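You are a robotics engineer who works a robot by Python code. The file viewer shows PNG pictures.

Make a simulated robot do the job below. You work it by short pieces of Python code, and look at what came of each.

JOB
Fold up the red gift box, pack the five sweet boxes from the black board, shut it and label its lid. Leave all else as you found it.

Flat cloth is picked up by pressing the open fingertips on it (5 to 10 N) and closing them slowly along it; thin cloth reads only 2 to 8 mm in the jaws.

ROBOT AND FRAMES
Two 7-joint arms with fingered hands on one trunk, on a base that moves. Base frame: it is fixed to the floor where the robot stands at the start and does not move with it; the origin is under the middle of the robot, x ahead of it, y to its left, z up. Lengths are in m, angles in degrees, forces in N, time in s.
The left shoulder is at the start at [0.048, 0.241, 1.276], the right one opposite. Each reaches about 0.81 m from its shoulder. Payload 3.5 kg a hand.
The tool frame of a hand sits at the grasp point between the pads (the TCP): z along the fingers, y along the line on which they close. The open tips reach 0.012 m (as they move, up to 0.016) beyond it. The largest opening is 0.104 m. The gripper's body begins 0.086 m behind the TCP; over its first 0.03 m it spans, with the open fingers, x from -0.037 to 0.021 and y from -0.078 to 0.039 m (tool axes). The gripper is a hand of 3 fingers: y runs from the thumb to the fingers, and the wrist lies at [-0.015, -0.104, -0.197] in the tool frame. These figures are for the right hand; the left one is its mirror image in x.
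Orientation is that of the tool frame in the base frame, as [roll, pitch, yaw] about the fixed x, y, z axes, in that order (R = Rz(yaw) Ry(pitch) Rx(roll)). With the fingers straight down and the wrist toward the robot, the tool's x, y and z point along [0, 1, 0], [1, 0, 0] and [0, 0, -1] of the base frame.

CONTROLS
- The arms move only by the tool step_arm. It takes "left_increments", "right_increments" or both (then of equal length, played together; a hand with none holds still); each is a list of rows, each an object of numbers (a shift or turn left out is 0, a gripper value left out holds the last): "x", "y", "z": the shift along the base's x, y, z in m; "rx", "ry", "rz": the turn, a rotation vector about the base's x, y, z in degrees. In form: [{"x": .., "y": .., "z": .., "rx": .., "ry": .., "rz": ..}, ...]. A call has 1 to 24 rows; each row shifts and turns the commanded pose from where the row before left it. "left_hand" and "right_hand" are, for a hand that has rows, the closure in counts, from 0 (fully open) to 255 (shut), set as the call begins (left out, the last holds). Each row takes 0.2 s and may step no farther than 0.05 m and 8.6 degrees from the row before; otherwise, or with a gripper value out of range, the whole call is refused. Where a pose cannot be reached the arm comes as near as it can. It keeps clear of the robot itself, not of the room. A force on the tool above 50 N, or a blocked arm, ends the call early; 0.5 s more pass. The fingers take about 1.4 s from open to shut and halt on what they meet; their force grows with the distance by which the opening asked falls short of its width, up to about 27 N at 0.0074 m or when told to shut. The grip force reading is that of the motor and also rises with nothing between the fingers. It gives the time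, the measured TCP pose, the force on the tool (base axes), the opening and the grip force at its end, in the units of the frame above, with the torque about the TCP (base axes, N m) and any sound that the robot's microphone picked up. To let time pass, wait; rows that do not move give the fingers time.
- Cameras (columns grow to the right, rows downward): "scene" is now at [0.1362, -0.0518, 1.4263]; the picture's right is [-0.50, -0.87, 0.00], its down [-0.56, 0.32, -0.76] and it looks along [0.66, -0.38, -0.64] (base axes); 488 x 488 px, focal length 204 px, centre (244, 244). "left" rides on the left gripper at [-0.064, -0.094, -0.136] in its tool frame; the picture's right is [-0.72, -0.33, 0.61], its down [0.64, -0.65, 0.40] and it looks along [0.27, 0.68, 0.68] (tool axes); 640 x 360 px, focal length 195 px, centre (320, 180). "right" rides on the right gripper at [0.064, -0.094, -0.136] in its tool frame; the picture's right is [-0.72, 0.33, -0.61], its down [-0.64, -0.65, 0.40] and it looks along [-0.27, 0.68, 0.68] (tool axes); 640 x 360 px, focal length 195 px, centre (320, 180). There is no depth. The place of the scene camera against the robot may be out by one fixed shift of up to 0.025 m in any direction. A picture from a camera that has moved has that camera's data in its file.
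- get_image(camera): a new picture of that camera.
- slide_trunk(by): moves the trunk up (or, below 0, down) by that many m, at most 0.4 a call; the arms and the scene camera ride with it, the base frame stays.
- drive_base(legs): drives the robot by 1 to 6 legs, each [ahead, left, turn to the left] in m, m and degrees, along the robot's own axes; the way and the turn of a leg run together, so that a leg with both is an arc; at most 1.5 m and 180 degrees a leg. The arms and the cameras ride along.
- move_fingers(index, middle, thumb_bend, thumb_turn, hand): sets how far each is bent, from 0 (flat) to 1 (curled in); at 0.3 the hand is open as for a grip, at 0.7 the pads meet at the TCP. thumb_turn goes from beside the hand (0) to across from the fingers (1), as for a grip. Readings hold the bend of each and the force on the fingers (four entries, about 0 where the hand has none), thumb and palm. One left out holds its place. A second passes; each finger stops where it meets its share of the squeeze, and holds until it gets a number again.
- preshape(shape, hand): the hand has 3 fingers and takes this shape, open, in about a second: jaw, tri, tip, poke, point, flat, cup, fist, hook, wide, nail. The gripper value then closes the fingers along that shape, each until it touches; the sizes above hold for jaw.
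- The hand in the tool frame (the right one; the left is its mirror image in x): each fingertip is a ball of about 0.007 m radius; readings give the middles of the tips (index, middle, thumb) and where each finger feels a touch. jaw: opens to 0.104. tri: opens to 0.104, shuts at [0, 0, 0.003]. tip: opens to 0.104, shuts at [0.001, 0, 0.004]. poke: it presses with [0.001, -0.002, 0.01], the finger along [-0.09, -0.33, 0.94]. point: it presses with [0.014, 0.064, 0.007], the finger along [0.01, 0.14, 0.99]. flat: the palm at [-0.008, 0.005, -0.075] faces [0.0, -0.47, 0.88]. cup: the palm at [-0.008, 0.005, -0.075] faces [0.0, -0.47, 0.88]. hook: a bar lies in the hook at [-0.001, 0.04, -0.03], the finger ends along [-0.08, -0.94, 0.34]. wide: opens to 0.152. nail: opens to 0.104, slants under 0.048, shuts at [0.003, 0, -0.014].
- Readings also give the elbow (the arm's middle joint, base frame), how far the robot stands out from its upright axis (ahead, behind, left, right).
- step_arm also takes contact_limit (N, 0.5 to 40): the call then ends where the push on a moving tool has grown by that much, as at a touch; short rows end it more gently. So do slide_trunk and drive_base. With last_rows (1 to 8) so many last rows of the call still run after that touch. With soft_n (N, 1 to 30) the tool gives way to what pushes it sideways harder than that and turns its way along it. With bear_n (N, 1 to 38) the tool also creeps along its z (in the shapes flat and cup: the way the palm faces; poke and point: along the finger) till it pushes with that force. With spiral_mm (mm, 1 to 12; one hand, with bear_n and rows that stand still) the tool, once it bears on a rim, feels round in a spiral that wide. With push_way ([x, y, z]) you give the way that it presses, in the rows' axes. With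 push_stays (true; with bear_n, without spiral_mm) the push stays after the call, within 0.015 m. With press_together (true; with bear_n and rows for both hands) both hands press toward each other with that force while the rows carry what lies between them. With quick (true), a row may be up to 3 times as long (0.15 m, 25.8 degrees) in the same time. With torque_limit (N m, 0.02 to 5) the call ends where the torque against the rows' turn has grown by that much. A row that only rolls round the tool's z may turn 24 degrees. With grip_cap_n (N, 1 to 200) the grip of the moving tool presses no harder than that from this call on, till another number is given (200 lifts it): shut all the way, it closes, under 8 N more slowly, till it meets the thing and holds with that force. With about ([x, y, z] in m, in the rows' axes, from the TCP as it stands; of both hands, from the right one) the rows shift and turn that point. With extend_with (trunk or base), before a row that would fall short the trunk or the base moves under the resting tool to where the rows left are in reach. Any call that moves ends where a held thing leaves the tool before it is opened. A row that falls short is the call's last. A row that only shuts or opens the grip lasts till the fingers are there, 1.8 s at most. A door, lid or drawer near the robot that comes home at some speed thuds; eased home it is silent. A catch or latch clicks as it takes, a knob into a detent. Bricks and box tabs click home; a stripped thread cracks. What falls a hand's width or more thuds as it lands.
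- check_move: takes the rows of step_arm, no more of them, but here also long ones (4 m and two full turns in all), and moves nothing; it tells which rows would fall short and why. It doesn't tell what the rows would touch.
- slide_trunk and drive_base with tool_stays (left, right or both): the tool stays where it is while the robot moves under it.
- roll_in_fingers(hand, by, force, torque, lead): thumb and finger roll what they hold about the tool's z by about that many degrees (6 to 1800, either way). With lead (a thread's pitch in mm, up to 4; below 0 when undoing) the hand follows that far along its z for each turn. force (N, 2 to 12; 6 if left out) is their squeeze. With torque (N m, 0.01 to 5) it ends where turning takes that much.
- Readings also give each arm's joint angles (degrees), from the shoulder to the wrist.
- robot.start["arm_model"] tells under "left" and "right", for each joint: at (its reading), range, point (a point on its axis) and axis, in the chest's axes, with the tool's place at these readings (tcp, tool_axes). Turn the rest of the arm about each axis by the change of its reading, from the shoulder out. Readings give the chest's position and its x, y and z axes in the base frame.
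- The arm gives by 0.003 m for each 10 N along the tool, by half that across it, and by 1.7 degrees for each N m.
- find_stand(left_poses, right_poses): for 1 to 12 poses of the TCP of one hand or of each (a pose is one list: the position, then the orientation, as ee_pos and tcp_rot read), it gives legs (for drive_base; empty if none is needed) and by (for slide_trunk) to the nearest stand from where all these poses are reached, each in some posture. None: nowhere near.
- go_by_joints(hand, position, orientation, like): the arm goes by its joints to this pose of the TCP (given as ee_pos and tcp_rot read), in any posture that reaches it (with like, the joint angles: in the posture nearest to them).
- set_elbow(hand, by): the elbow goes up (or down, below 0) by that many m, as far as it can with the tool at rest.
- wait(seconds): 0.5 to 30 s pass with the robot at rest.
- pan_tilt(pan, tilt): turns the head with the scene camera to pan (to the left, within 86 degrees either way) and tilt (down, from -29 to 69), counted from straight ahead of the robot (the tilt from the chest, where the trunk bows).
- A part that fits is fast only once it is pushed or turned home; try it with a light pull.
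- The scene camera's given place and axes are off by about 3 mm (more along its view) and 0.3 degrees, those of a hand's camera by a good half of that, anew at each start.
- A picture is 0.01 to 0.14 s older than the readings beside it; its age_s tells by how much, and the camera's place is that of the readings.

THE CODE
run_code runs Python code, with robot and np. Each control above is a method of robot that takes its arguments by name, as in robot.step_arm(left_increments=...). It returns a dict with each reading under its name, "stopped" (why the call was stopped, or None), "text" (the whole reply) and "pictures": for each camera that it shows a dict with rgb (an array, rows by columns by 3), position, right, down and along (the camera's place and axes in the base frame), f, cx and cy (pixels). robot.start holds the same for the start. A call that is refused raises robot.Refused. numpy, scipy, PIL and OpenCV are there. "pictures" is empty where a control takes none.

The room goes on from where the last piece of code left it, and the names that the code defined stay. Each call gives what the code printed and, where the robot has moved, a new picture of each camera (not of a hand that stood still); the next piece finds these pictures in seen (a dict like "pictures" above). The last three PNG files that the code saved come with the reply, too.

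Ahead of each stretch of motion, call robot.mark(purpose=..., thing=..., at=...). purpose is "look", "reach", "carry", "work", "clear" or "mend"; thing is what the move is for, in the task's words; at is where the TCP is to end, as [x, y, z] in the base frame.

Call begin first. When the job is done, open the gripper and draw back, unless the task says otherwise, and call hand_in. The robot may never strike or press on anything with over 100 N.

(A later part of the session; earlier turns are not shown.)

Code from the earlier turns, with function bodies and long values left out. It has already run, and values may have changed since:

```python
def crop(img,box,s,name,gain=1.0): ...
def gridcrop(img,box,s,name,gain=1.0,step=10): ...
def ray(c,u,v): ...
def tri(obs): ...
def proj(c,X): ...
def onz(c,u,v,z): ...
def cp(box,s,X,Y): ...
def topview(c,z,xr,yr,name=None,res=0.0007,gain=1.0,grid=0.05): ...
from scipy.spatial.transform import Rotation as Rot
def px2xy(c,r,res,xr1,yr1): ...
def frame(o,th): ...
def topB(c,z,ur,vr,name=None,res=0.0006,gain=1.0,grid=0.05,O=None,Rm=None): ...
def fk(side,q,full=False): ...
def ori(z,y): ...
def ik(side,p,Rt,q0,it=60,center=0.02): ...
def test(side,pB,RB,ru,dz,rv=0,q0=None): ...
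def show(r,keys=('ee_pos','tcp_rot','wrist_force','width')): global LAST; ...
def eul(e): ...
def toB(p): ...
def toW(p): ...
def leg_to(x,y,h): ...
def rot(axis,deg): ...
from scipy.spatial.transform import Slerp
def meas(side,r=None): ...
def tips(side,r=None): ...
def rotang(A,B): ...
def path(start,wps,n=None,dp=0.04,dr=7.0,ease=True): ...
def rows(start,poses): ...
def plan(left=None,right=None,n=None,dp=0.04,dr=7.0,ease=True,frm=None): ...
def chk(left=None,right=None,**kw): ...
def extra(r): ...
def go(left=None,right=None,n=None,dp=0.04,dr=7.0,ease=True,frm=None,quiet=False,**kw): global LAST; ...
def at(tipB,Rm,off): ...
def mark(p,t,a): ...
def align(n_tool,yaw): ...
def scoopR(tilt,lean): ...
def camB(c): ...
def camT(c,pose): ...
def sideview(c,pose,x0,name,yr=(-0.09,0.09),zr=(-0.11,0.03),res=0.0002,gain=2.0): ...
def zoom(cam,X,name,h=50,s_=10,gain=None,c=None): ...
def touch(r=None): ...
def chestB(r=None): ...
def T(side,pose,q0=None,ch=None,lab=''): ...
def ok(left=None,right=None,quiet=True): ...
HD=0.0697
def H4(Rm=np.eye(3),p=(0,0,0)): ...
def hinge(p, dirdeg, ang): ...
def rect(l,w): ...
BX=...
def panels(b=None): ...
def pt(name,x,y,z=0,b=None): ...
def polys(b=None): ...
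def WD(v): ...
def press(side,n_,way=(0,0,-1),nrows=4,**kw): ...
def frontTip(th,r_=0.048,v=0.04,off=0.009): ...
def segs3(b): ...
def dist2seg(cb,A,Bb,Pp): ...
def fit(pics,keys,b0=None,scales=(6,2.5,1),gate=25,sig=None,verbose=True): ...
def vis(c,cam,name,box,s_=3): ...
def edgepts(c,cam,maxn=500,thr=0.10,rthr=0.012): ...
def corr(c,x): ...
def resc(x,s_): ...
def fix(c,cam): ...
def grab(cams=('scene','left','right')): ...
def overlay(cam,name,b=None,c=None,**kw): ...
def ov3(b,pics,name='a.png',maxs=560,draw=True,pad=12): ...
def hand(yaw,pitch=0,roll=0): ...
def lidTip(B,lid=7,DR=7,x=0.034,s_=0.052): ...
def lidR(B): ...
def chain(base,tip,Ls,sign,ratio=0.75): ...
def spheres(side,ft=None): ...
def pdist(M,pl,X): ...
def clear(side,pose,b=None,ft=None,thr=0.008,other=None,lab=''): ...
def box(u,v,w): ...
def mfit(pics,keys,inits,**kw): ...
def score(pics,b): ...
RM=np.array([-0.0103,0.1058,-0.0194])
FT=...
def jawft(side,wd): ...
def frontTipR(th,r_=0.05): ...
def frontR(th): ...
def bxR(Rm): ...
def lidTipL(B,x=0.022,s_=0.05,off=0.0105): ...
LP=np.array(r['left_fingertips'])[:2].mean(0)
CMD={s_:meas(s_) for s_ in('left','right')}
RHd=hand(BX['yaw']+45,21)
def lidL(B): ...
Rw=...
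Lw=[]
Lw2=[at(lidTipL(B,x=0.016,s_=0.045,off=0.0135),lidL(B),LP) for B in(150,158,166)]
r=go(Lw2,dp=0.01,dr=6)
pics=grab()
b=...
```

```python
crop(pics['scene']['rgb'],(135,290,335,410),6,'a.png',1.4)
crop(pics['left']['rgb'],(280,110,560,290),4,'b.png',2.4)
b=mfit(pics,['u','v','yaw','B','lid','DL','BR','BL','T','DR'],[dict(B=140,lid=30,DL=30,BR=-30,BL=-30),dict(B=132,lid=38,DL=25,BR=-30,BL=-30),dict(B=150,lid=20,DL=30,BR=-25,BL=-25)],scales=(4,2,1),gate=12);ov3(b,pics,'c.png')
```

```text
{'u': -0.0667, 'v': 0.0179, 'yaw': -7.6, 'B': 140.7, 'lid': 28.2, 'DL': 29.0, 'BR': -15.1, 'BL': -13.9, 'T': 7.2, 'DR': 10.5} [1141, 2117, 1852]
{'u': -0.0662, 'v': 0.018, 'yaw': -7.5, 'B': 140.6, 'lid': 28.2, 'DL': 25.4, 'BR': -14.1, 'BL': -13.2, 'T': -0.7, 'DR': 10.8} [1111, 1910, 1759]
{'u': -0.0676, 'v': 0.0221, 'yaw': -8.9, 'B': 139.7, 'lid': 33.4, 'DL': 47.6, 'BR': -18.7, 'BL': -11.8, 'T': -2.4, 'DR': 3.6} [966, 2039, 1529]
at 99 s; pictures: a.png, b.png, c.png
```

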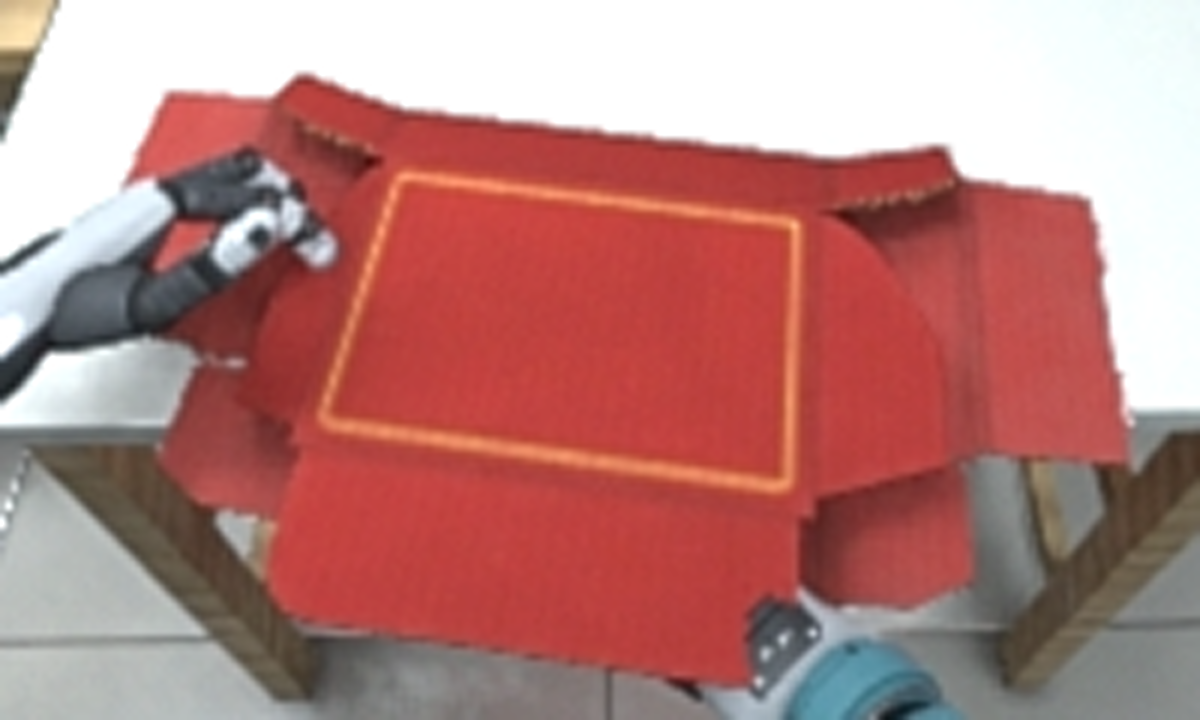

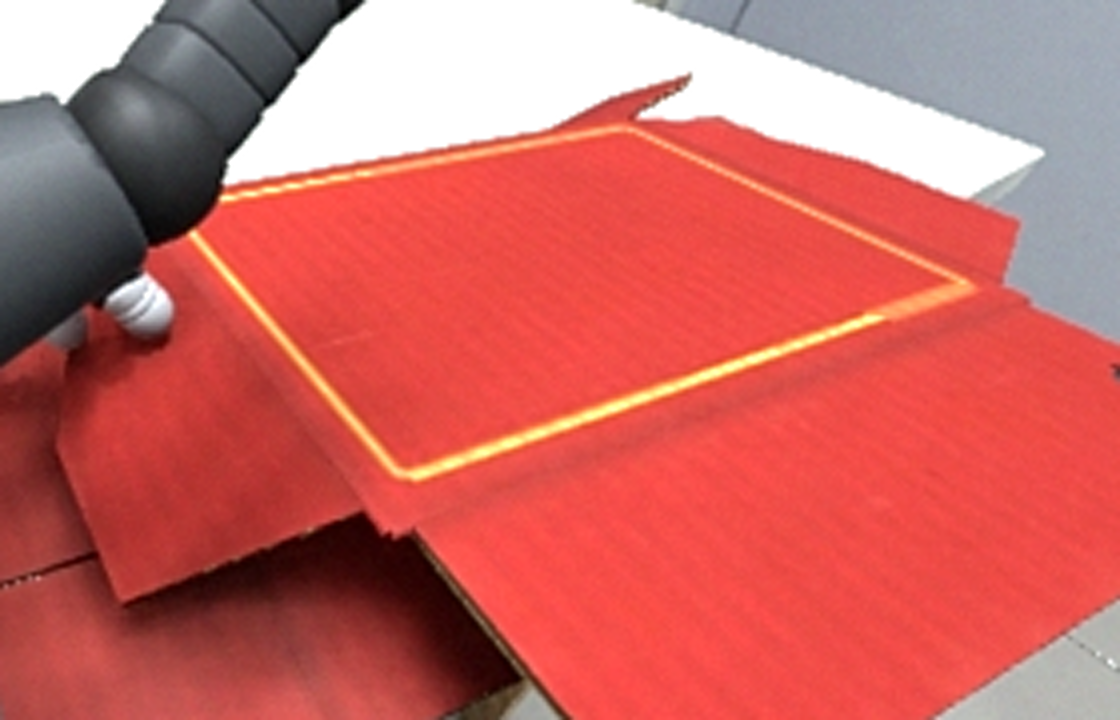

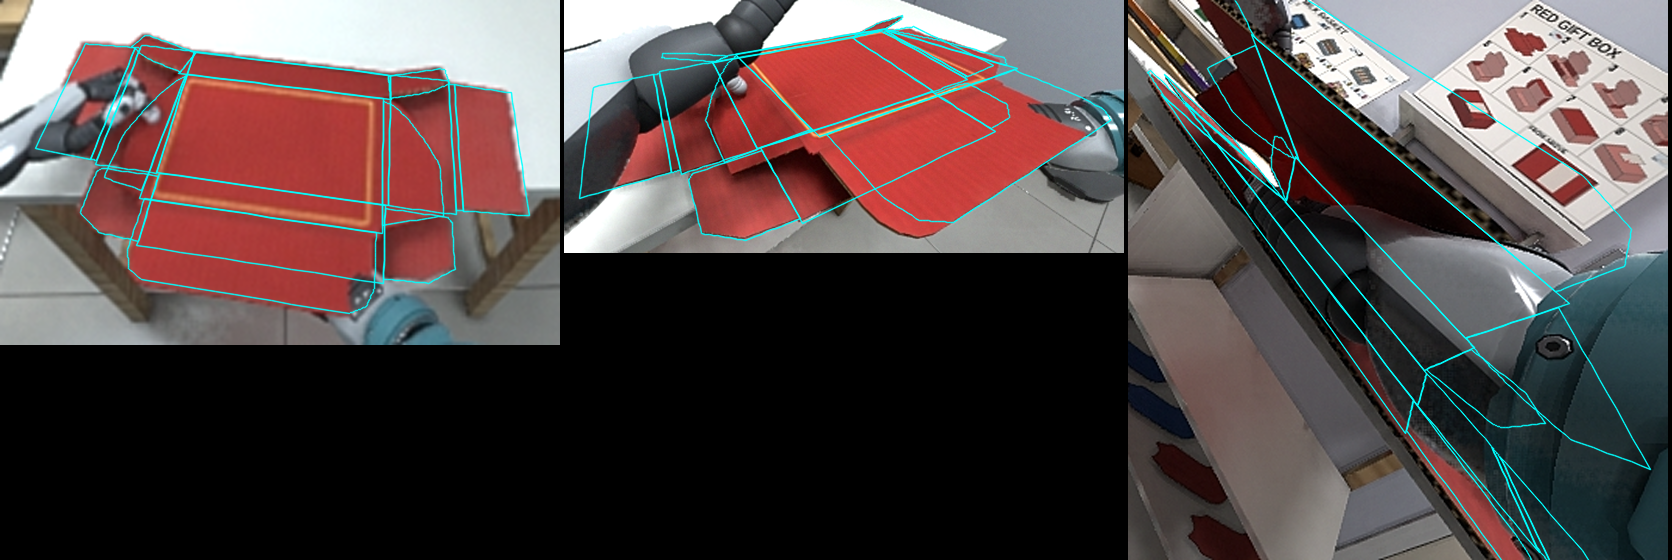

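```python
for i in range(4):
    r=robot.wait(seconds=2.5);print(r['time_s'],r['left_finger forces'],r['left_wrist_force'],r['left_ee_pos'],r['right_finger forces'])
LAST=r
```

```text
101.8 [7.1, 0.1, 0.0, 0.0, 0.0, 0.0] [1.8, 4.8, 5.2] [0.4276, -0.2195, 0.8417] [2.9, 8.6, 0.0, 0.0, 0.1, 0.2]
104.3 [5.4, 0.0, 0.1, 0.0, 0.0, 0.0] [1.8, 2.4, 5.5] [0.4271, -0.2199, 0.8415] [0.2, 8.4, 0.0, 0.0, 0.0, 0.2]
106.8 [4.3, 0.1, 0.0, 0.0, 0.0, 0.1] [1.6, 1.0, 4.2] [0.4258, -0.2202, 0.8406] [1.8, 10.1, 0.0, 0.1, 0.0, 0.0]
109.5 [5.3, 0.0, 0.0, 0.0, 0.0, 0.0] [1.4, 4.3, 3.8] [0.4271, -0.2188, 0.8404] [1.8, 9.8, 0.0, 0.0, 0.0, 0.0]
at 110 s; pictures: scene, right, left
```

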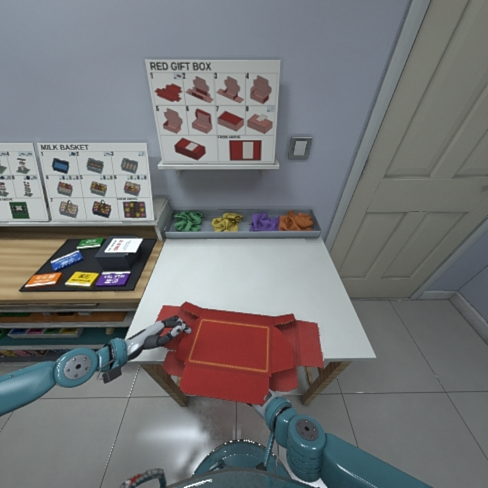

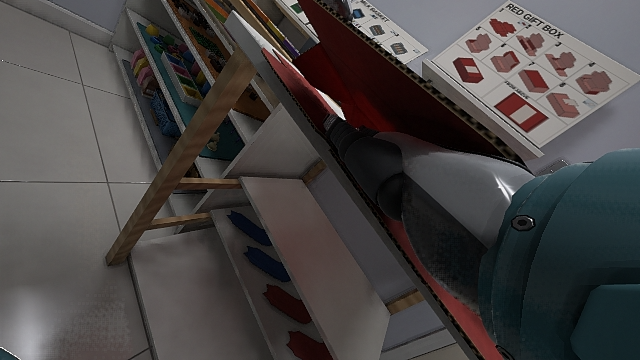

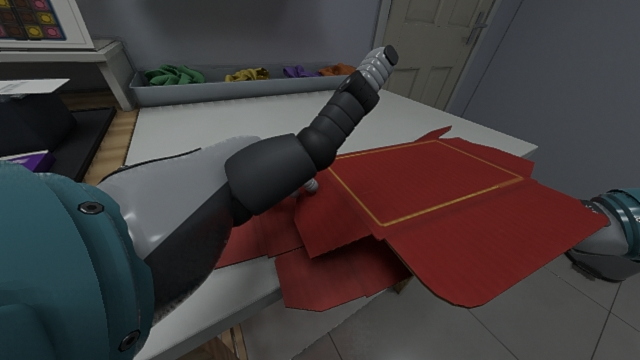

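```python
BX.update(u=-0.0662,v=0.018,yaw=-7.6)
def lidTipL2(B,l_,d_,x=0.02,s_=0.048,off=0.0125): return pt('DL',x,-s_,-off,dict(BX,B=B,lid=l_,DL=d_))
CMD['left']=meas('left')
Lw=[at(lidTipL2(B,l_,d_),lidL(B+l_*0.5),LP) for B,l_,d_ in((136,22,24),(120,18,20),(102,14,16),(86,10,12),(72,8,10))]
mark('clear','red gift box',Lw[-1][0])
if ok(Lw):
    r=go(Lw,dp=0.02,dr=6);touch();print(tips('left'))
    pics=grab()
    b=fit(pics,['u','v','yaw','B','lid','DL','BL','BR','T','DR'],dict(BX,B=84,lid=16,DL=16,BL=-8,BR=-8),scales=(8,4,2,1),gate=25);ov3(b,pics)
```

```text
>> left joints allow a turn about the tool's z of: [50.0, -110.0]
left err mm [-1.  -1.2 -0.6] deg 0.5
t 112.3 stopped: None
L B [0.0155 0.1375 0.1237] z [-0.13 -0.96 -0.26] y [ 0.97 -0.07 -0.24] F [0.2 1.  0. ] w 0.1106 ff [0.0, 0.0, 0.0, 0.0, 0.0, 0.0] q [ 33.  42. -49.  77. 128. -34.   4.]
R B [-0.1833 -0.005  -0.0503] z [ 0.32  0.23 -0.92] y [0.74 0.55 0.39] F [ 0.1 -1.  11.5] w 0.0961 ff [2.5, 8.9, 0.0, 0.0, 0.0, 0.0] q [   3.   26.  -63.   97.  135.   27. -115.]
['right_touch: [[0.0123, 0.0942, -0.0204], [-0.0105, 0.1045, -0.0147], -]']
[[0.0564 0.1293 0.118 ]
 [0.0607 0.1476 0.091 ]
 [0.0506 0.1775 0.2342]]
{'u': -0.0664, 'v': 0.0141, 'yaw': -7.0, 'B': 82.6, 'lid': 22.3, 'DL': 15.8, 'BL': -3.3, 'BR': -2.0, 'T': -4.8, 'DR': 4.1} inl [0.65, 0.52, 0.48] cost 915.5
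at 112 s; pictures: scene, left, a.png
```

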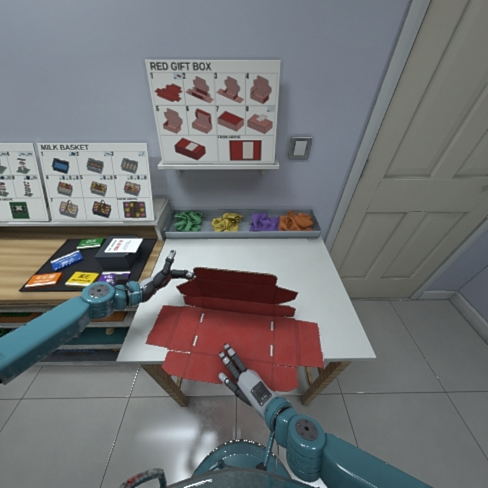

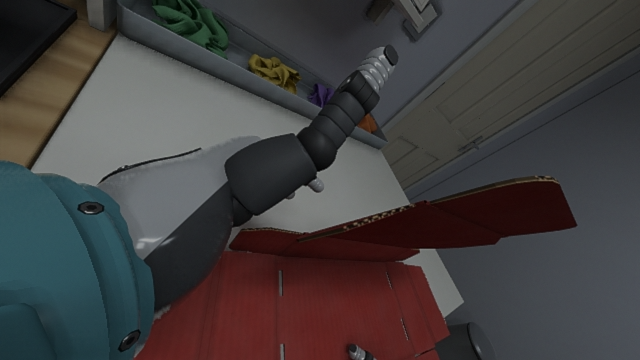

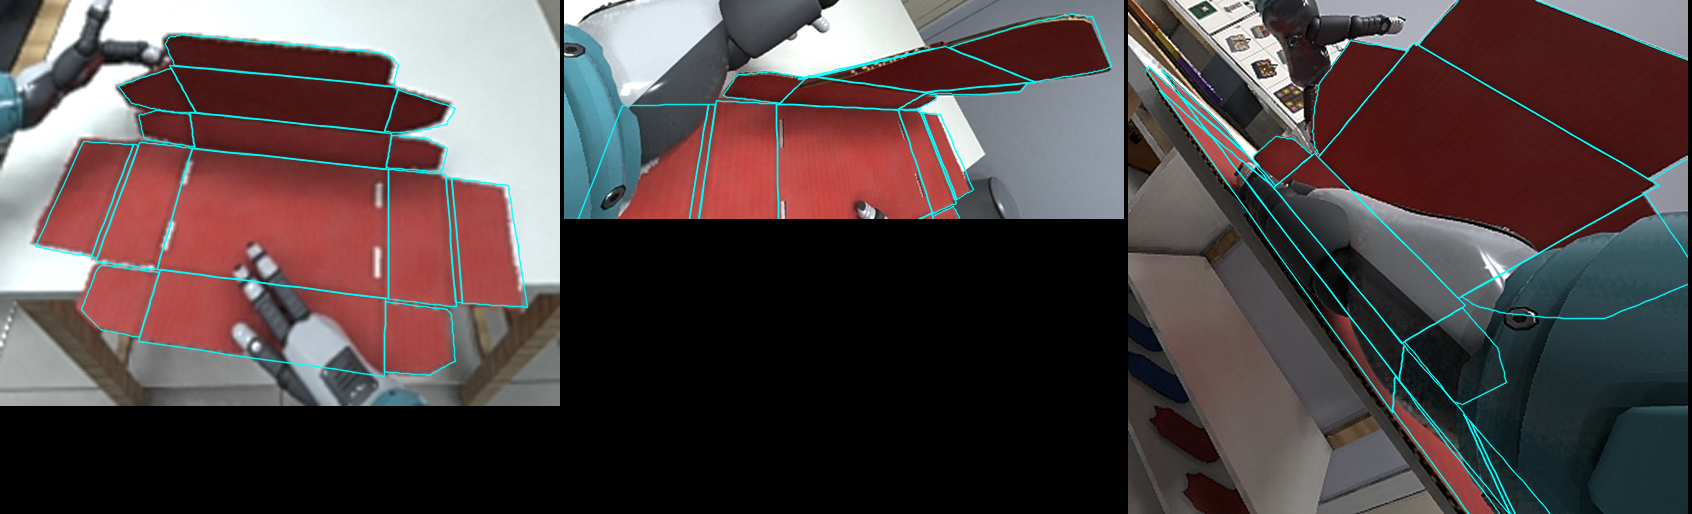

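```python
BX.update(b)
for i in range(2):
    r=robot.wait(seconds=8);LAST=r;pics=grab()
    print(r['time_s']);b=fit(pics,['u','v','yaw','B','lid','DL','T','DR'],BX,scales=(3,1),gate=12);BX.update(b)
ov3(b,pics)
```

```text
120.3
{'u': -0.0664, 'v': 0.0152, 'yaw': -7.3, 'B': 82.8, 'lid': 21.8, 'DL': 17.5, 'T': -4.4, 'DR': 2.7} inl [0.75, 0.45, 0.57] cost 739.3
128.3
{'u': -0.0663, 'v': 0.0138, 'yaw': -7.3, 'B': 81.6, 'lid': 23.3, 'DL': 17.7, 'T': -4.1, 'DR': 3.6} inl [0.68, 0.5, 0.63] cost 731.5
at 128 s; pictures: scene, right, a.png
```

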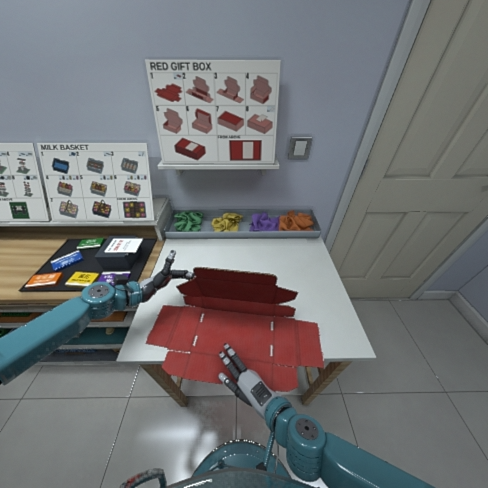

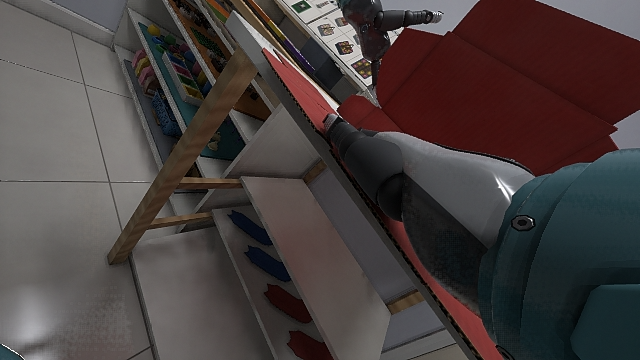

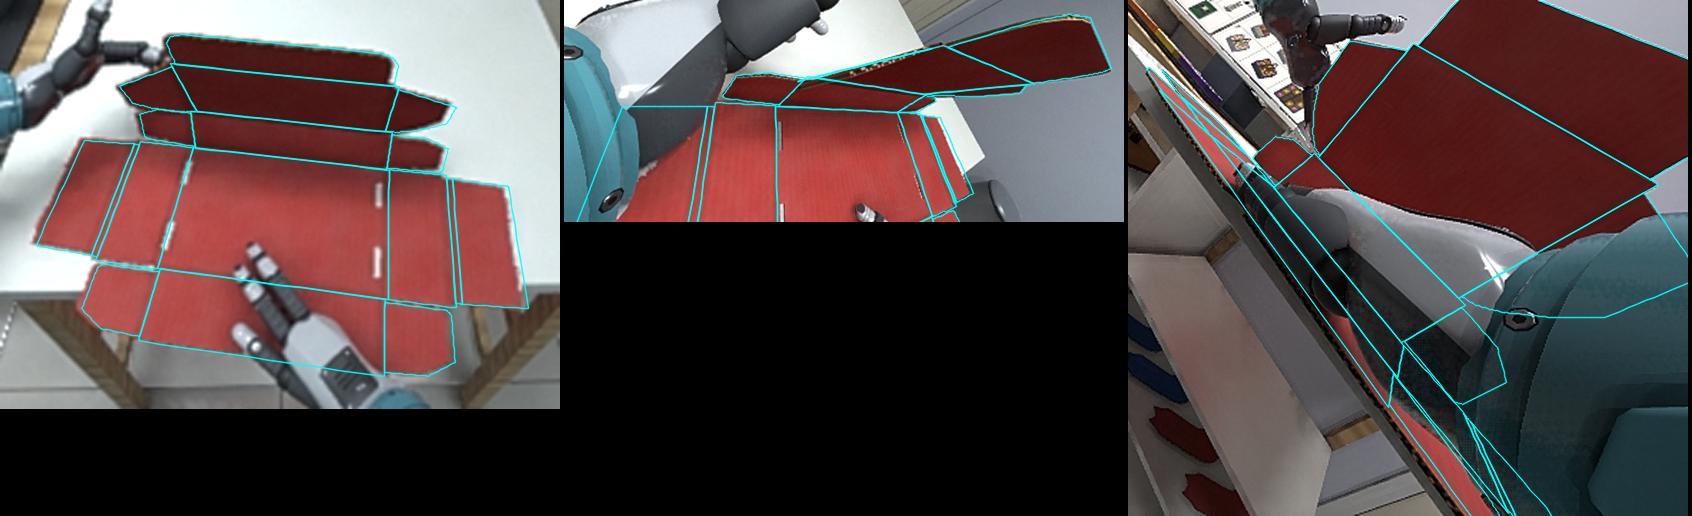

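```python
BX.update(u=-0.0663,v=0.0145,yaw=-7.3,B=82,lid=22.5,DL=17.5,T=-3,DR=3,BL=-2,BR=-2)
RLH=bxR(rot([0,1,0],-10)@hand(-78,0));LH=(box(0.013,0.012,0.0115),RLH)
for F_ in(90,120,140): clear('left',LH,dict(BX,F=F_),ft=FT['shutL'],thr=0.015,lab=f'F{F_}')
T('left',LH)
CMD['left']=meas('left');p,Rm=CMD['left']
mid=(box(-0.02,0.17,0.10),bxR(ori((0.1,-0.5,-0.86),(0.6,-0.65,0.45))))
Lw=[(p+[0.005,0.075,0.0],Rm),mid]
for ps in path(CMD['left'],Lw,dp=0.03,dr=12): clear('left',ps,thr=0.015,other=(meas('right'),))
clear('left',mid,ft=jawft('left',0.104),thr=0.02,lab='jaw')
Lw2=[(box(0.0,0.04,0.06),RLH),(box(0.013,0.012,0.02),RLH)]
ST=mid
for i,ps in enumerate(path(ST,Lw2,dp=0.03,dr=12)): clear('left',ps,ft=jawft('left',max(0,0.1-0.016*i)),thr=0.015,other=(meas('right'),))
print(ok(Lw+Lw2))
```

```text
F90 [(0, 'base', 'indextip'), (0, 'base', 'thumbtip'), (1, 'table', 'indextip'), (2, 'base', 'middletip'), (6, 'T', 'wrist'), (6, 'base', 'index2'), (6, 'base', 'thumb2')]
F120 [(0, 'base', 'indextip'), (0, 'base', 'thumbtip'), (1, 'table', 'indextip'), (2, 'base', 'middletip'), (6, 'T', 'wrist'), (6, 'base', 'index2'), (6, 'base', 'thumb2')]
F140 [(0, 'base', 'indextip'), (0, 'base', 'thumbtip'), (1, 'table', 'indextip'), (2, 'base', 'middletip'), (6, 'T', 'wrist'), (6, 'base', 'index2'), (6, 'base', 'thumb2')]
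 [ 46.  26. -72.  85.  64. -43. -41.] e 0.0 0.0 margin 49 elbow [-0.25  0.35  0.27] wrist [-0.09  0.13  0.21]
 []
 []
 []
 []
 []
 []
 [(2, 'DL', 'indextip'), (7, 'DL', 'index2')]
 [(-5, 'DL', 'index2'), (-1, 'DL', 'indextip'), (4, 'DL', 'index1')]
 [(-1, 'DL', 'index1'), (1, 'DL', 'middletip'), (3, 'DL', 'index2'), (3, 'DL', 'middle2'), (10, 'DL', 'index0'), (13, 'DL', 'middle1')]
 [(-10, 'DL', 'middle2'), (-8, 'DL', 'middle1'), (2, 'DL', 'middletip'), (4, 'DL', 'middle0')]
 [(-4, 'DL', 'middle1'), (0, 'DL', 'middle2'), (6, 'DL', 'middle0'), (11, 'DL', 'middletip')]
jaw [(5, 'DL', 'middle1'), (9, 'DL', 'middle0'), (11, 'DL', 'middle2')]
 [(11, 'DL', 'middle0'), (12, 'DL', 'middle1')]
 []
 []
 []
 []
 []
 [(8, 'T', 'wrist')]
 [(4, 'T', 'wrist'), (8, 'base', 'indextip'), (9, 'base', 'thumbtip'), (10, 'lid', 'wrist'), (10, 'table', 'indextip'), (11, 'base', 'middletip'), (12, 'DL', 'wrist')]
True
at 128 s; pictures: scene
```

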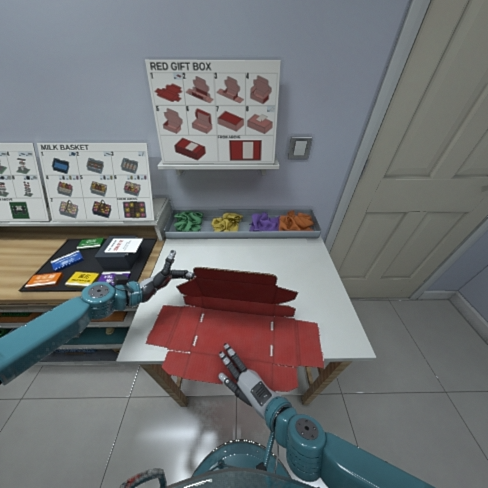

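```python
wp=([-0.075,0.225,0.115],Slerp([0,1],Rot.from_matrix([Rm,mid[1]]))(0.6).as_matrix())
Lw=[(p+[0.003,0.08,0.0],Rm),wp]
mid=(box(-0.03,0.15,0.095),mid[1])
Lw2=[mid,(box(-0.005,0.04,0.06),RLH),(box(0.013,0.012,0.02),RLH)]
for ps in path(CMD['left'],Lw,dp=0.03,dr=12): clear('left',ps,thr=0.012,other=(meas('right'),))
for i,ps in enumerate(path(wp,Lw2,dp=0.03,dr=12)): clear('left',ps,ft=jawft('left',max(0,0.08-0.016*i)),thr=0.008,other=(meas('right'),))
mark('reach','red gift box',LH[0])
if ok(Lw+Lw2):
    r=go(Lw,dp=0.03,quiet=True)
    r=go(Lw2,dp=0.022,left_hand=245)
    print(r['left_fingertips'],r['left_bend'],tips('left'))
```

```text
[]
 []
 []
 []
 []
 []
 []
 []
 []
 []
 []
 []
 []
 []
 []
 []
 []
 [(4, 'T', 'wrist')]
  >> left joints allow a turn about the tool's z of: [90.0, -20.0]
  >> left joints allow a turn about the tool's z of: [150.0, -80.0]
left err mm [ 0.4 -1.5  0.1] deg 0.3
t 134.3 stopped: None
L B [-0.0514  0.0232  0.0238] z [ 0.17 -0.02 -0.98] y [ 0.08 -1.    0.04] F [-0.1  0.6 -0.4] w 0.004 ff [0.0, 0.0, 0.1, 0.1, 0.0, 0.1] q [ 41.  24. -64.  87.  61. -49. -43.]
R B [-0.1833 -0.005  -0.0505] z [ 0.31  0.23 -0.92] y [0.73 0.55 0.39] F [ 0.1 -0.8  9.8] w 0.0001 ff [2.4, 8.0, 0.1, 0.1, 0.0, 0.1] q [   3.   26.  -63.   98.  136.   27. -115.]
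[[-0.0054, 0.0097, 0.0042], [0.0109, 0.0091, 0.0041], [0.0016, -0.0094, 0.0037]] [0.69, 0.69, 0.68, 1.0] [[-0.0552  0.013   0.0191]
 [-0.0393  0.015   0.022 ]
 [-0.05    0.0326  0.0201]]
at 134 s; pictures: scene, left
```

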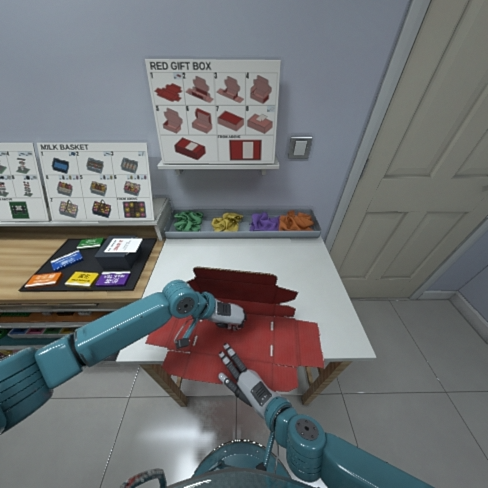

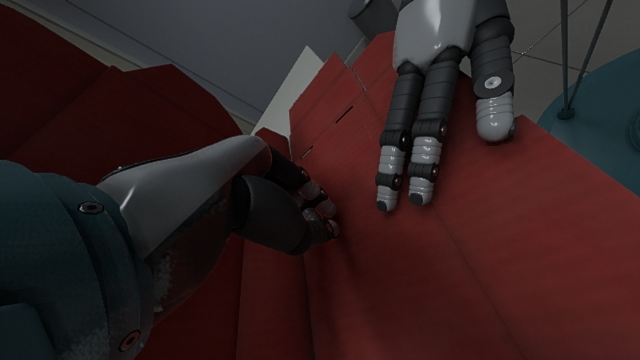

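```python
p,Rm=CMD['left'];mark('work','red gift box',p+[0,0,-0.008])
r=go([(p+[0,0,-0.008],Rm)],n=2,quiet=True)
r=press('left',20,nrows=6);touch()
def frontR(th): return hand(BX['yaw']+np.interp(th,[0,60,150],[64,60,52]),np.interp(th,[0,45,90,150],[44,34,15,-5]))
CMD['right']=meas('right');tr=tips('right')[1]
Rw=[at(tr+[-0.005,0,0.018],RHd,RM),at(box(-0.15,-0.04,0.035),hand(BX['yaw']+58,33),RM),at(box(-0.162,-0.055,0.005),frontR(0),RM),at(box(-0.158,-0.055,-0.022),frontR(0),RM),at(box(-0.122,-0.05,-0.022),frontR(0),RM)]
Rw2=[at(frontTipR(t),frontR(t),RM) for t in(0,15,30,45,60)]
for ps in path(CMD['right'],Rw,dp=0.03,dr=12): clear('right',ps,thr=0.005,other=(meas('left'),))
if ok(None,Rw+Rw2):
    mark('reach','red gift box',Rw[-1][0]);r=go(None,Rw,dp=0.022,quiet=True)
    mark('work','red gift box',at(frontTipR(138),frontR(138),RM)[0]);r=go(None,Rw2,dp=0.012,dr=5);touch();print(tips('right'))
    pics=grab();b=fit(pics,['u','v','yaw','F','pitch','w'],dict(BX,F=60),scales=(6,3,1),gate=20);ov3(b,pics)
```

```text
>> left joints allow a turn about the tool's z of: [150.0, -80.0]
  >> left joints allow a turn about the tool's z of: [140.0, -80.0]
t 136.8 stopped: None
L B [-0.0521  0.0237  0.017 ] z [ 0.18 -0.03 -0.98] y [ 0.08 -1.    0.04] F [-2.5  4.4 19. ] w 0.005 ff [4.0, 0.1, 0.0, 0.1, 15.2, 0.0] q [ 41.  24. -64.  86.  61. -48. -44.]
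R B [-0.1829 -0.0056 -0.0499] z [ 0.31  0.23 -0.92] y [0.74 0.55 0.39] F [ 1.9  0.5 10.5] w 0.0959 ff [3.0, 7.4, 0.1, 0.0, 0.0, 0.0] q [   3.   26.  -63.   98.  136.   27. -115.]
['left_touch: [[-0.0104, 0.0088, 0.0116], -, [-0.0026, -0.013, 0.0121]]', 'right_touch: [[0.0113, 0.0936, -0.02], [-0.0112, 0.104, -0.016], -]']
 []
 []
 []
 []
 []
 []
 []
 []
 []
  >> right joints allow a turn about the tool's z of: [50.0, -290.0]
  >> right joints allow a turn about the tool's z of: [40.0, -270.0]
right err mm [-2.9 -4.  -9.9] deg 2.9
t 142.9 stopped: None
L B [-0.0501  0.0228  0.018 ] z [ 0.18 -0.03 -0.98] y [ 0.08 -1.    0.05] F [ 0.2  1.1 20.6] w 0.0043 ff [6.9, 0.1, 0.0, 0.1, 13.4, 0.1] q [ 41.  24. -64.  85.  61. -47. -44.]
R B [-0.2372 -0.0871 -0.034 ] z [ 0.25  0.33 -0.91] y [0.54 0.73 0.42] F [-2.6 -1.  -6.9] w 0.0 ff [0.1, 6.8, 0.0, 0.0, 0.1, 0.1] q [-19.  34. -34. 106.  72. -13. -65.]
['left_touch: [[-0.0094, 0.0105, 0.013], -, [-0.0038, -0.013, 0.0119]]', 'right_touch: [-, [-0.0129, 0.1062, -0.022], -]']
[[-0.2013 -0.0196  0.0217]
 [-0.179  -0.0234  0.0217]
 [-0.2501 -0.0366  0.0322]]
{'u': -0.0602, 'v': 0.0164, 'yaw': -7.1, 'F': 37.1, 'pitch': -0.2, 'w': 0.0032} inl [0.67, 0.42, 0.45] cost 1104.2
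at 143 s; pictures: scene, right, left, a.png
```

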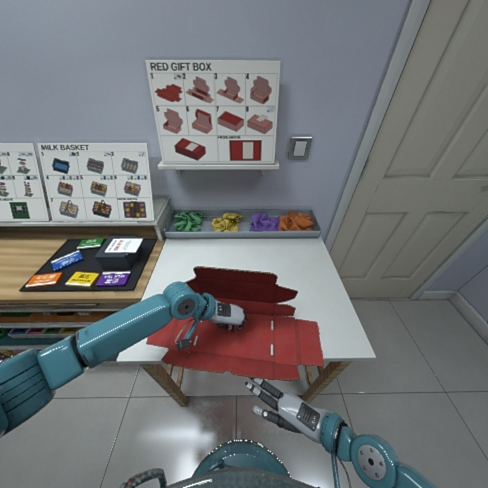

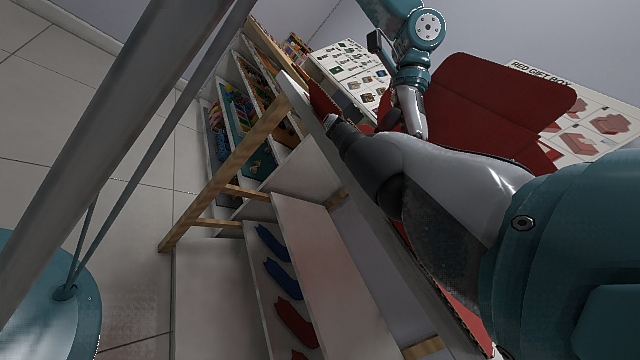

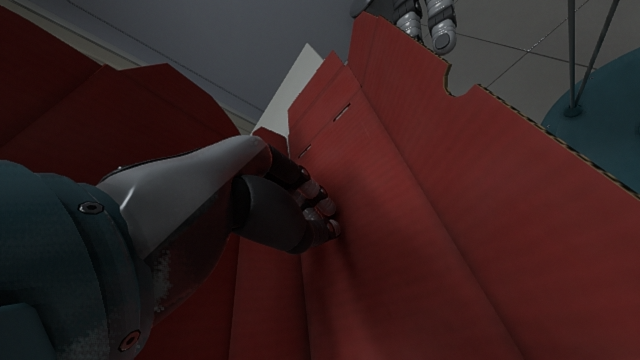

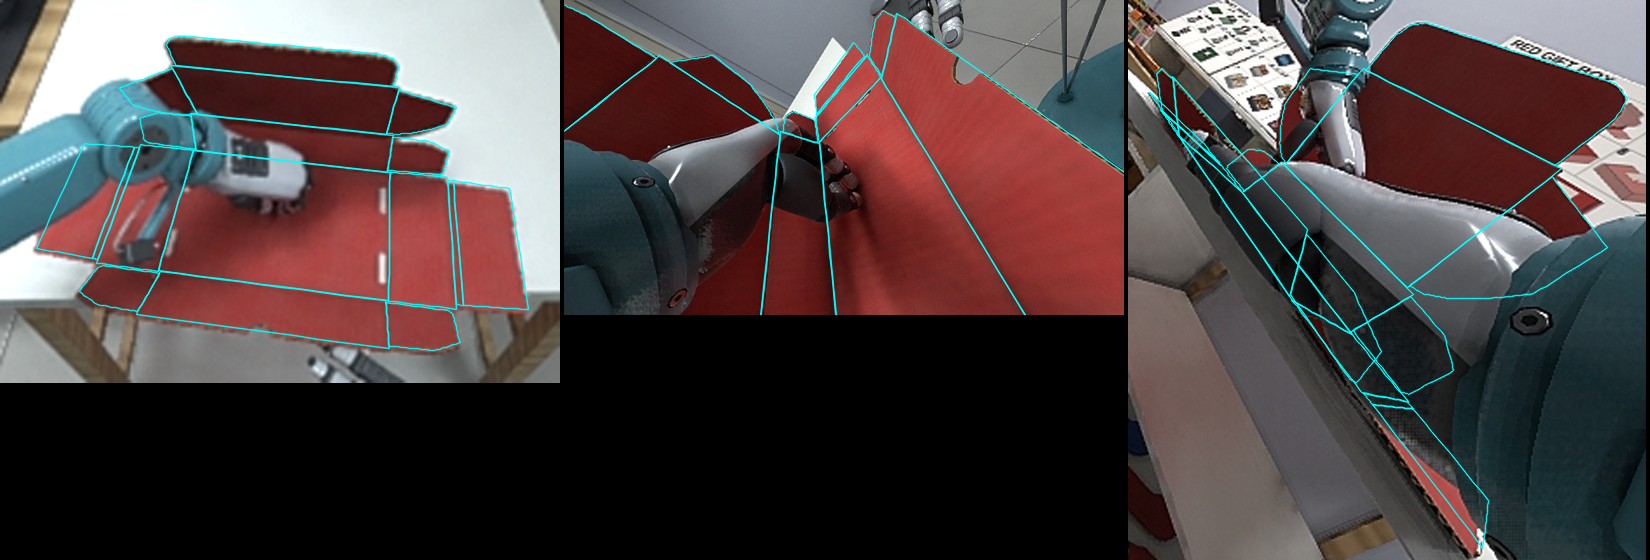

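```python
BX.update(u=-0.0605,v=0.016,yaw=-7.2)
Rw2=[at(frontTipR(t,0.053),frontR(t),RM) for t in(75,90,105,120)]
if ok(None,Rw2):
    r=go(None,Rw2,dp=0.012,dr=5);touch();print(tips('right'))
    pics=grab();b=fit(pics,['u','v','yaw','F','FL','FR'],dict(BX,F=108),scales=(8,3,1),gate=20);ov3(b,pics)
```

```text
>> right joints allow a turn about the tool's z of: [20.0, -260.0]
right err mm [-1.3 -2.6 -4.8] deg 1.8
t 145.0 stopped: None
L B [-0.0513  0.0227  0.0175] z [ 0.18 -0.03 -0.98] y [ 0.09 -1.    0.04] F [-0.8  2.  19.4] w 0.0038 ff [3.6, 0.1, 0.1, 0.1, 16.1, 0.1] q [ 41.  24. -64.  85.  61. -47. -44.]
R B [-0.1968 -0.0992  0.021 ] z [ 0.05  0.04 -1.  ] y [0.67 0.74 0.06] F [-2.4  1.8  0.4] w 0.0 ff [0.0, 3.7, 0.0, 0.1, 0.1, 0.1] q [-16.  13. -18. 123.  23. -64. -28.]
['left_touch: [[-0.0103, 0.0085, 0.0123], -, [-0.0034, -0.0117, 0.0114]]', 'right_touch: [-, [-0.0152, 0.1181, -0.0248], -]']
[[-0.1444 -0.0242  0.0451]
 [-0.1153 -0.025   0.0525]
 [-0.1902 -0.0312  0.0704]]
{'u': -0.0615, 'v': 0.0171, 'yaw': -6.9, 'F': 122.1, 'FL': 1.9, 'FR': 0.3} inl [0.73, 0.39, 0.28] cost 1252.8
at 145 s; pictures: scene, right, a.png
```

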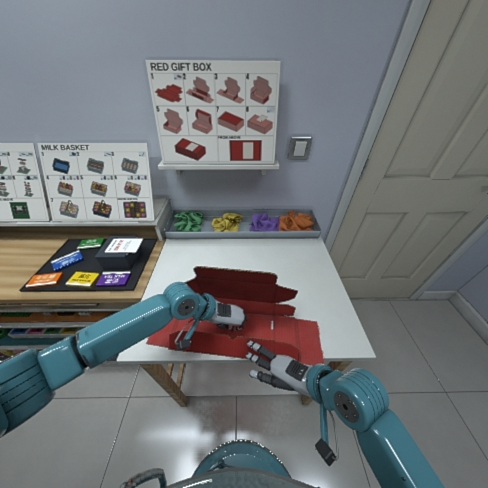

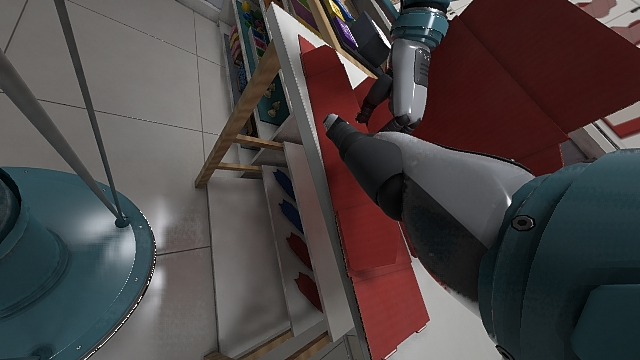

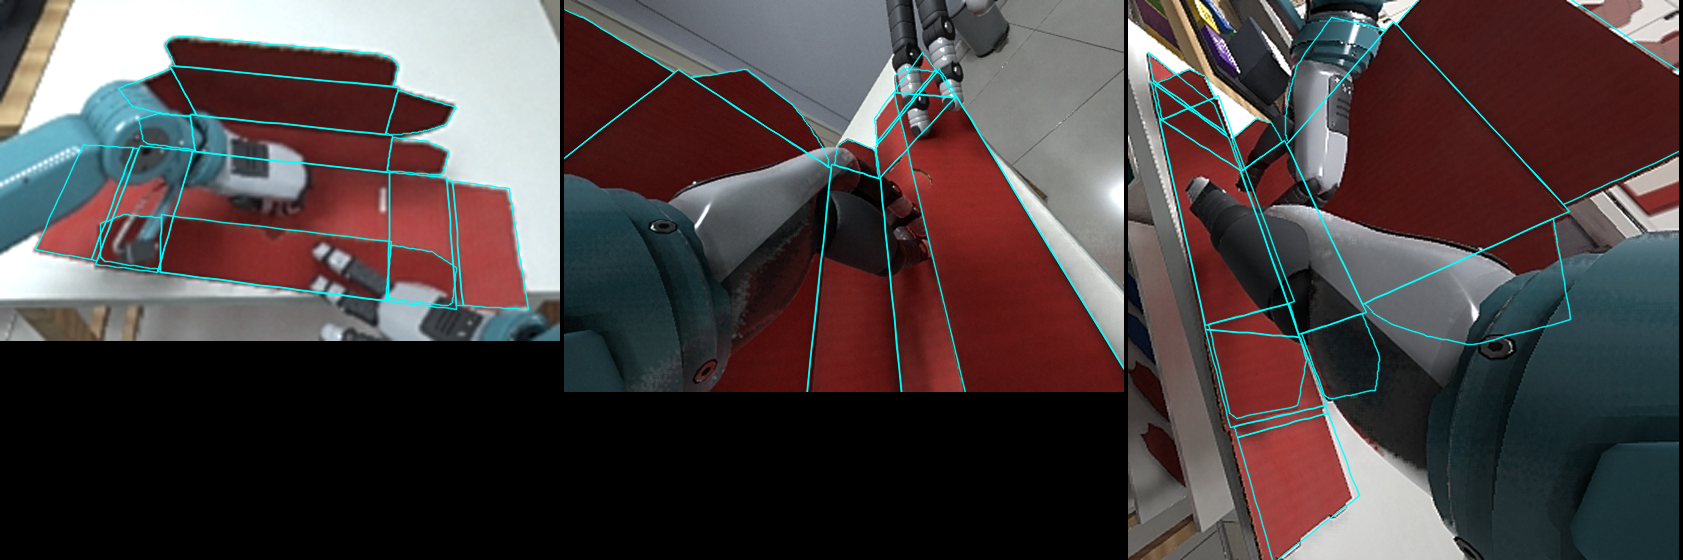

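```python
BX.update(u=-0.0615,v=0.017,yaw=-7.0)
Rw2=[at(frontTipR(t,0.052),frontR(t),RM) for t in(133,143,152)]
for ps,t in zip(Rw2,(133,141,143)): clear('right',ps,dict(BX,F=t),thr=0.003,other=(meas('left'),))
r=go(None,Rw2,dp=0.008,dr=5);touch();print(tips('right'))
def angF():
    d=(tips('right')[1]-pt('base',-HD,-0.05))@rot([0,0,1],BX['yaw']);rr=np.hypot(d[0],d[2])
    return round(180-np.degrees(np.arctan2(d[2],d[0]))+np.degrees(np.arcsin(0.0095/rr)),1),round(rr,4)
print(angF())
pics=grab();b=fit(pics,['u','v','yaw','F','FL','FR'],dict(BX,F=141,FL=-8,FR=-8),scales=(4,2,1),gate=12);ov3(b,pics)
```

```text
[(1, 'F', 'middletip')]
 [(0, 'F', 'middletip')]
 [(-6, 'F', 'middletip'), (-1, 'F', 'middle2')]
  >> right joints allow a turn about the tool's z of: [30.0, -220.0]
right err mm [-1.1 -1.5  1.3] deg 1.6
t 146.6 stopped: None
L B [-0.0501  0.0213  0.0187] z [ 0.18 -0.03 -0.98] y [ 0.08 -1.    0.05] F [ 2.9  1.8 19.9] w 0.0037 ff [5.7, 0.0, 0.1, 0.0, 13.6, 0.0] q [ 41.  24. -64.  85.  61. -47. -44.]
R B [-0.1797 -0.0991  0.0277] z [-0.04 -0.05 -1.  ] y [ 0.7   0.71 -0.06] F [-13.3  -4.5  14.2] w 0.0 ff [0.0, 18.5, 0.0, 0.0, 0.0, 0.0] q [ -7.  14. -24. 122.  17. -73. -16.]
['left_touch: [[-0.0085, 0.0087, 0.0122], -, [-0.0013, -0.0126, 0.0121]]', 'right_touch: [-, [-0.0121, 0.1144, -0.0197], -]']
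[[-0.1222 -0.0262  0.04  ]
 [-0.0969 -0.028   0.0416]
 [-0.1663 -0.0275  0.07  ]]
(np.float64(146.5), np.float64(0.0551))
{'u': -0.0591, 'v': 0.0175, 'yaw': -6.6, 'F': 142.0, 'FL': -15.5, 'FR': -21.4} inl [0.72, 0.36, 0.49] cost 926.0
at 147 s; pictures: scene, right, a.png
```

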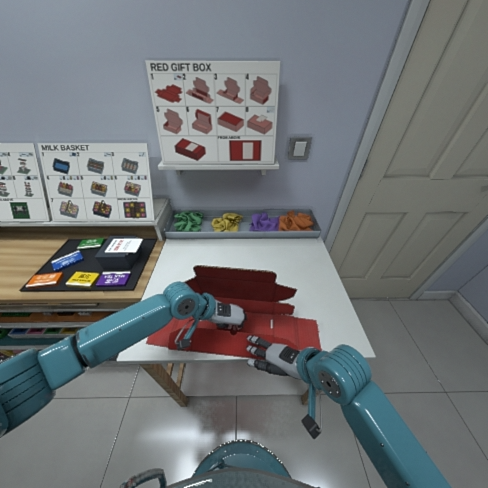

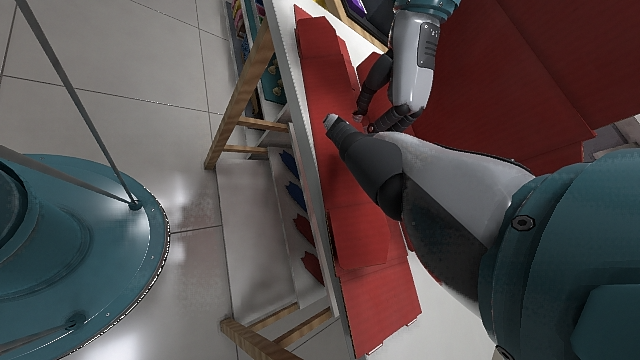

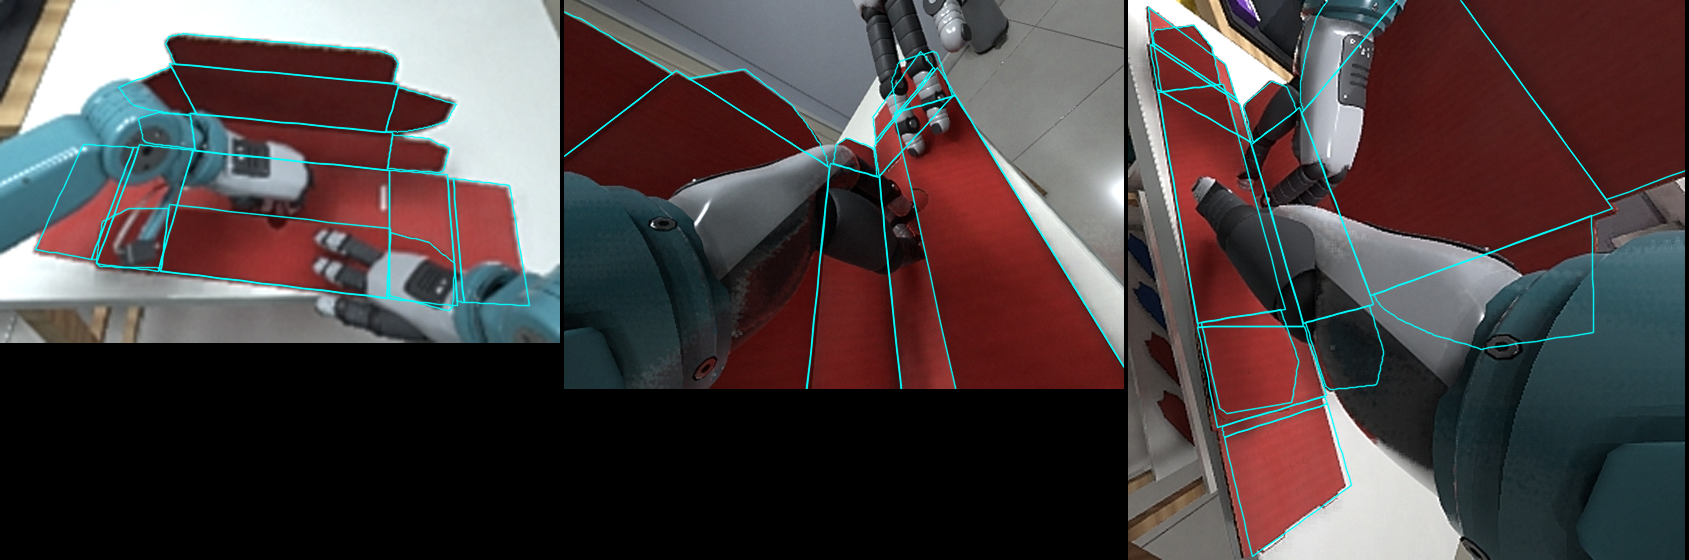

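```python
BX.update(u=-0.06,v=0.0175,yaw=-6.8)
r=robot.wait(seconds=7);LAST=r;print(r['right_finger forces'],angF())
CMD['right']=meas('right')
Rw=[at(frontTipR(t,0.052),frontR(t*0.5+65),RM) for t in(135,120,100,85,68)]
mark('clear','red gift box',Rw[-1][0])
r=go(None,Rw,dp=0.018,dr=5);touch()
pics=grab();b=fit(pics,['u','v','yaw','F','FL','FR','B','lid'],dict(BX,F=80,FL=-5,FR=-5),scales=(6,3,1),gate=15);ov3(b,pics)
```

```text
[0.1, 13.7, 0.0, 0.0, 0.0, 0.0] (np.float64(147.7), np.float64(0.0533))
  >> right joints allow a turn about the tool's z of: [30.0, -250.0]
right err mm [-0.3 -2.3 -7.7] deg 3.1
t 155.3 stopped: None
L B [-0.0503  0.0212  0.0183] z [ 0.18 -0.03 -0.98] y [ 0.08 -1.    0.05] F [ 1.1  1.1 17.7] w 0.0067 ff [10.0, 0.1, 0.0, 0.0, 5.6, 0.0] q [ 41.  24. -64.  85.  61. -47. -44.]
R B [-0.2357 -0.0921 -0.0003] z [ 0.1   0.12 -0.99] y [0.65 0.75 0.16] F [-0.1  0.4  0.3] w 0.0 ff [0.1, 0.1, 0.0, 0.0, 0.0, 0.0] q [-22.  23. -24. 122.  26. -46. -26.]
['left_touch: [[-0.0099, 0.01, 0.0105], -, [-0.003, -0.0124, 0.0119]]']
{'u': -0.0597, 'v': 0.0167, 'yaw': -6.5, 'F': 83.8, 'FL': -11.0, 'FR': -8.1, 'B': 80.5, 'lid': 24.1} inl [0.75, 0.43, 0.43] cost 972.8
at 155 s; pictures: scene, right, left, a.png
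```

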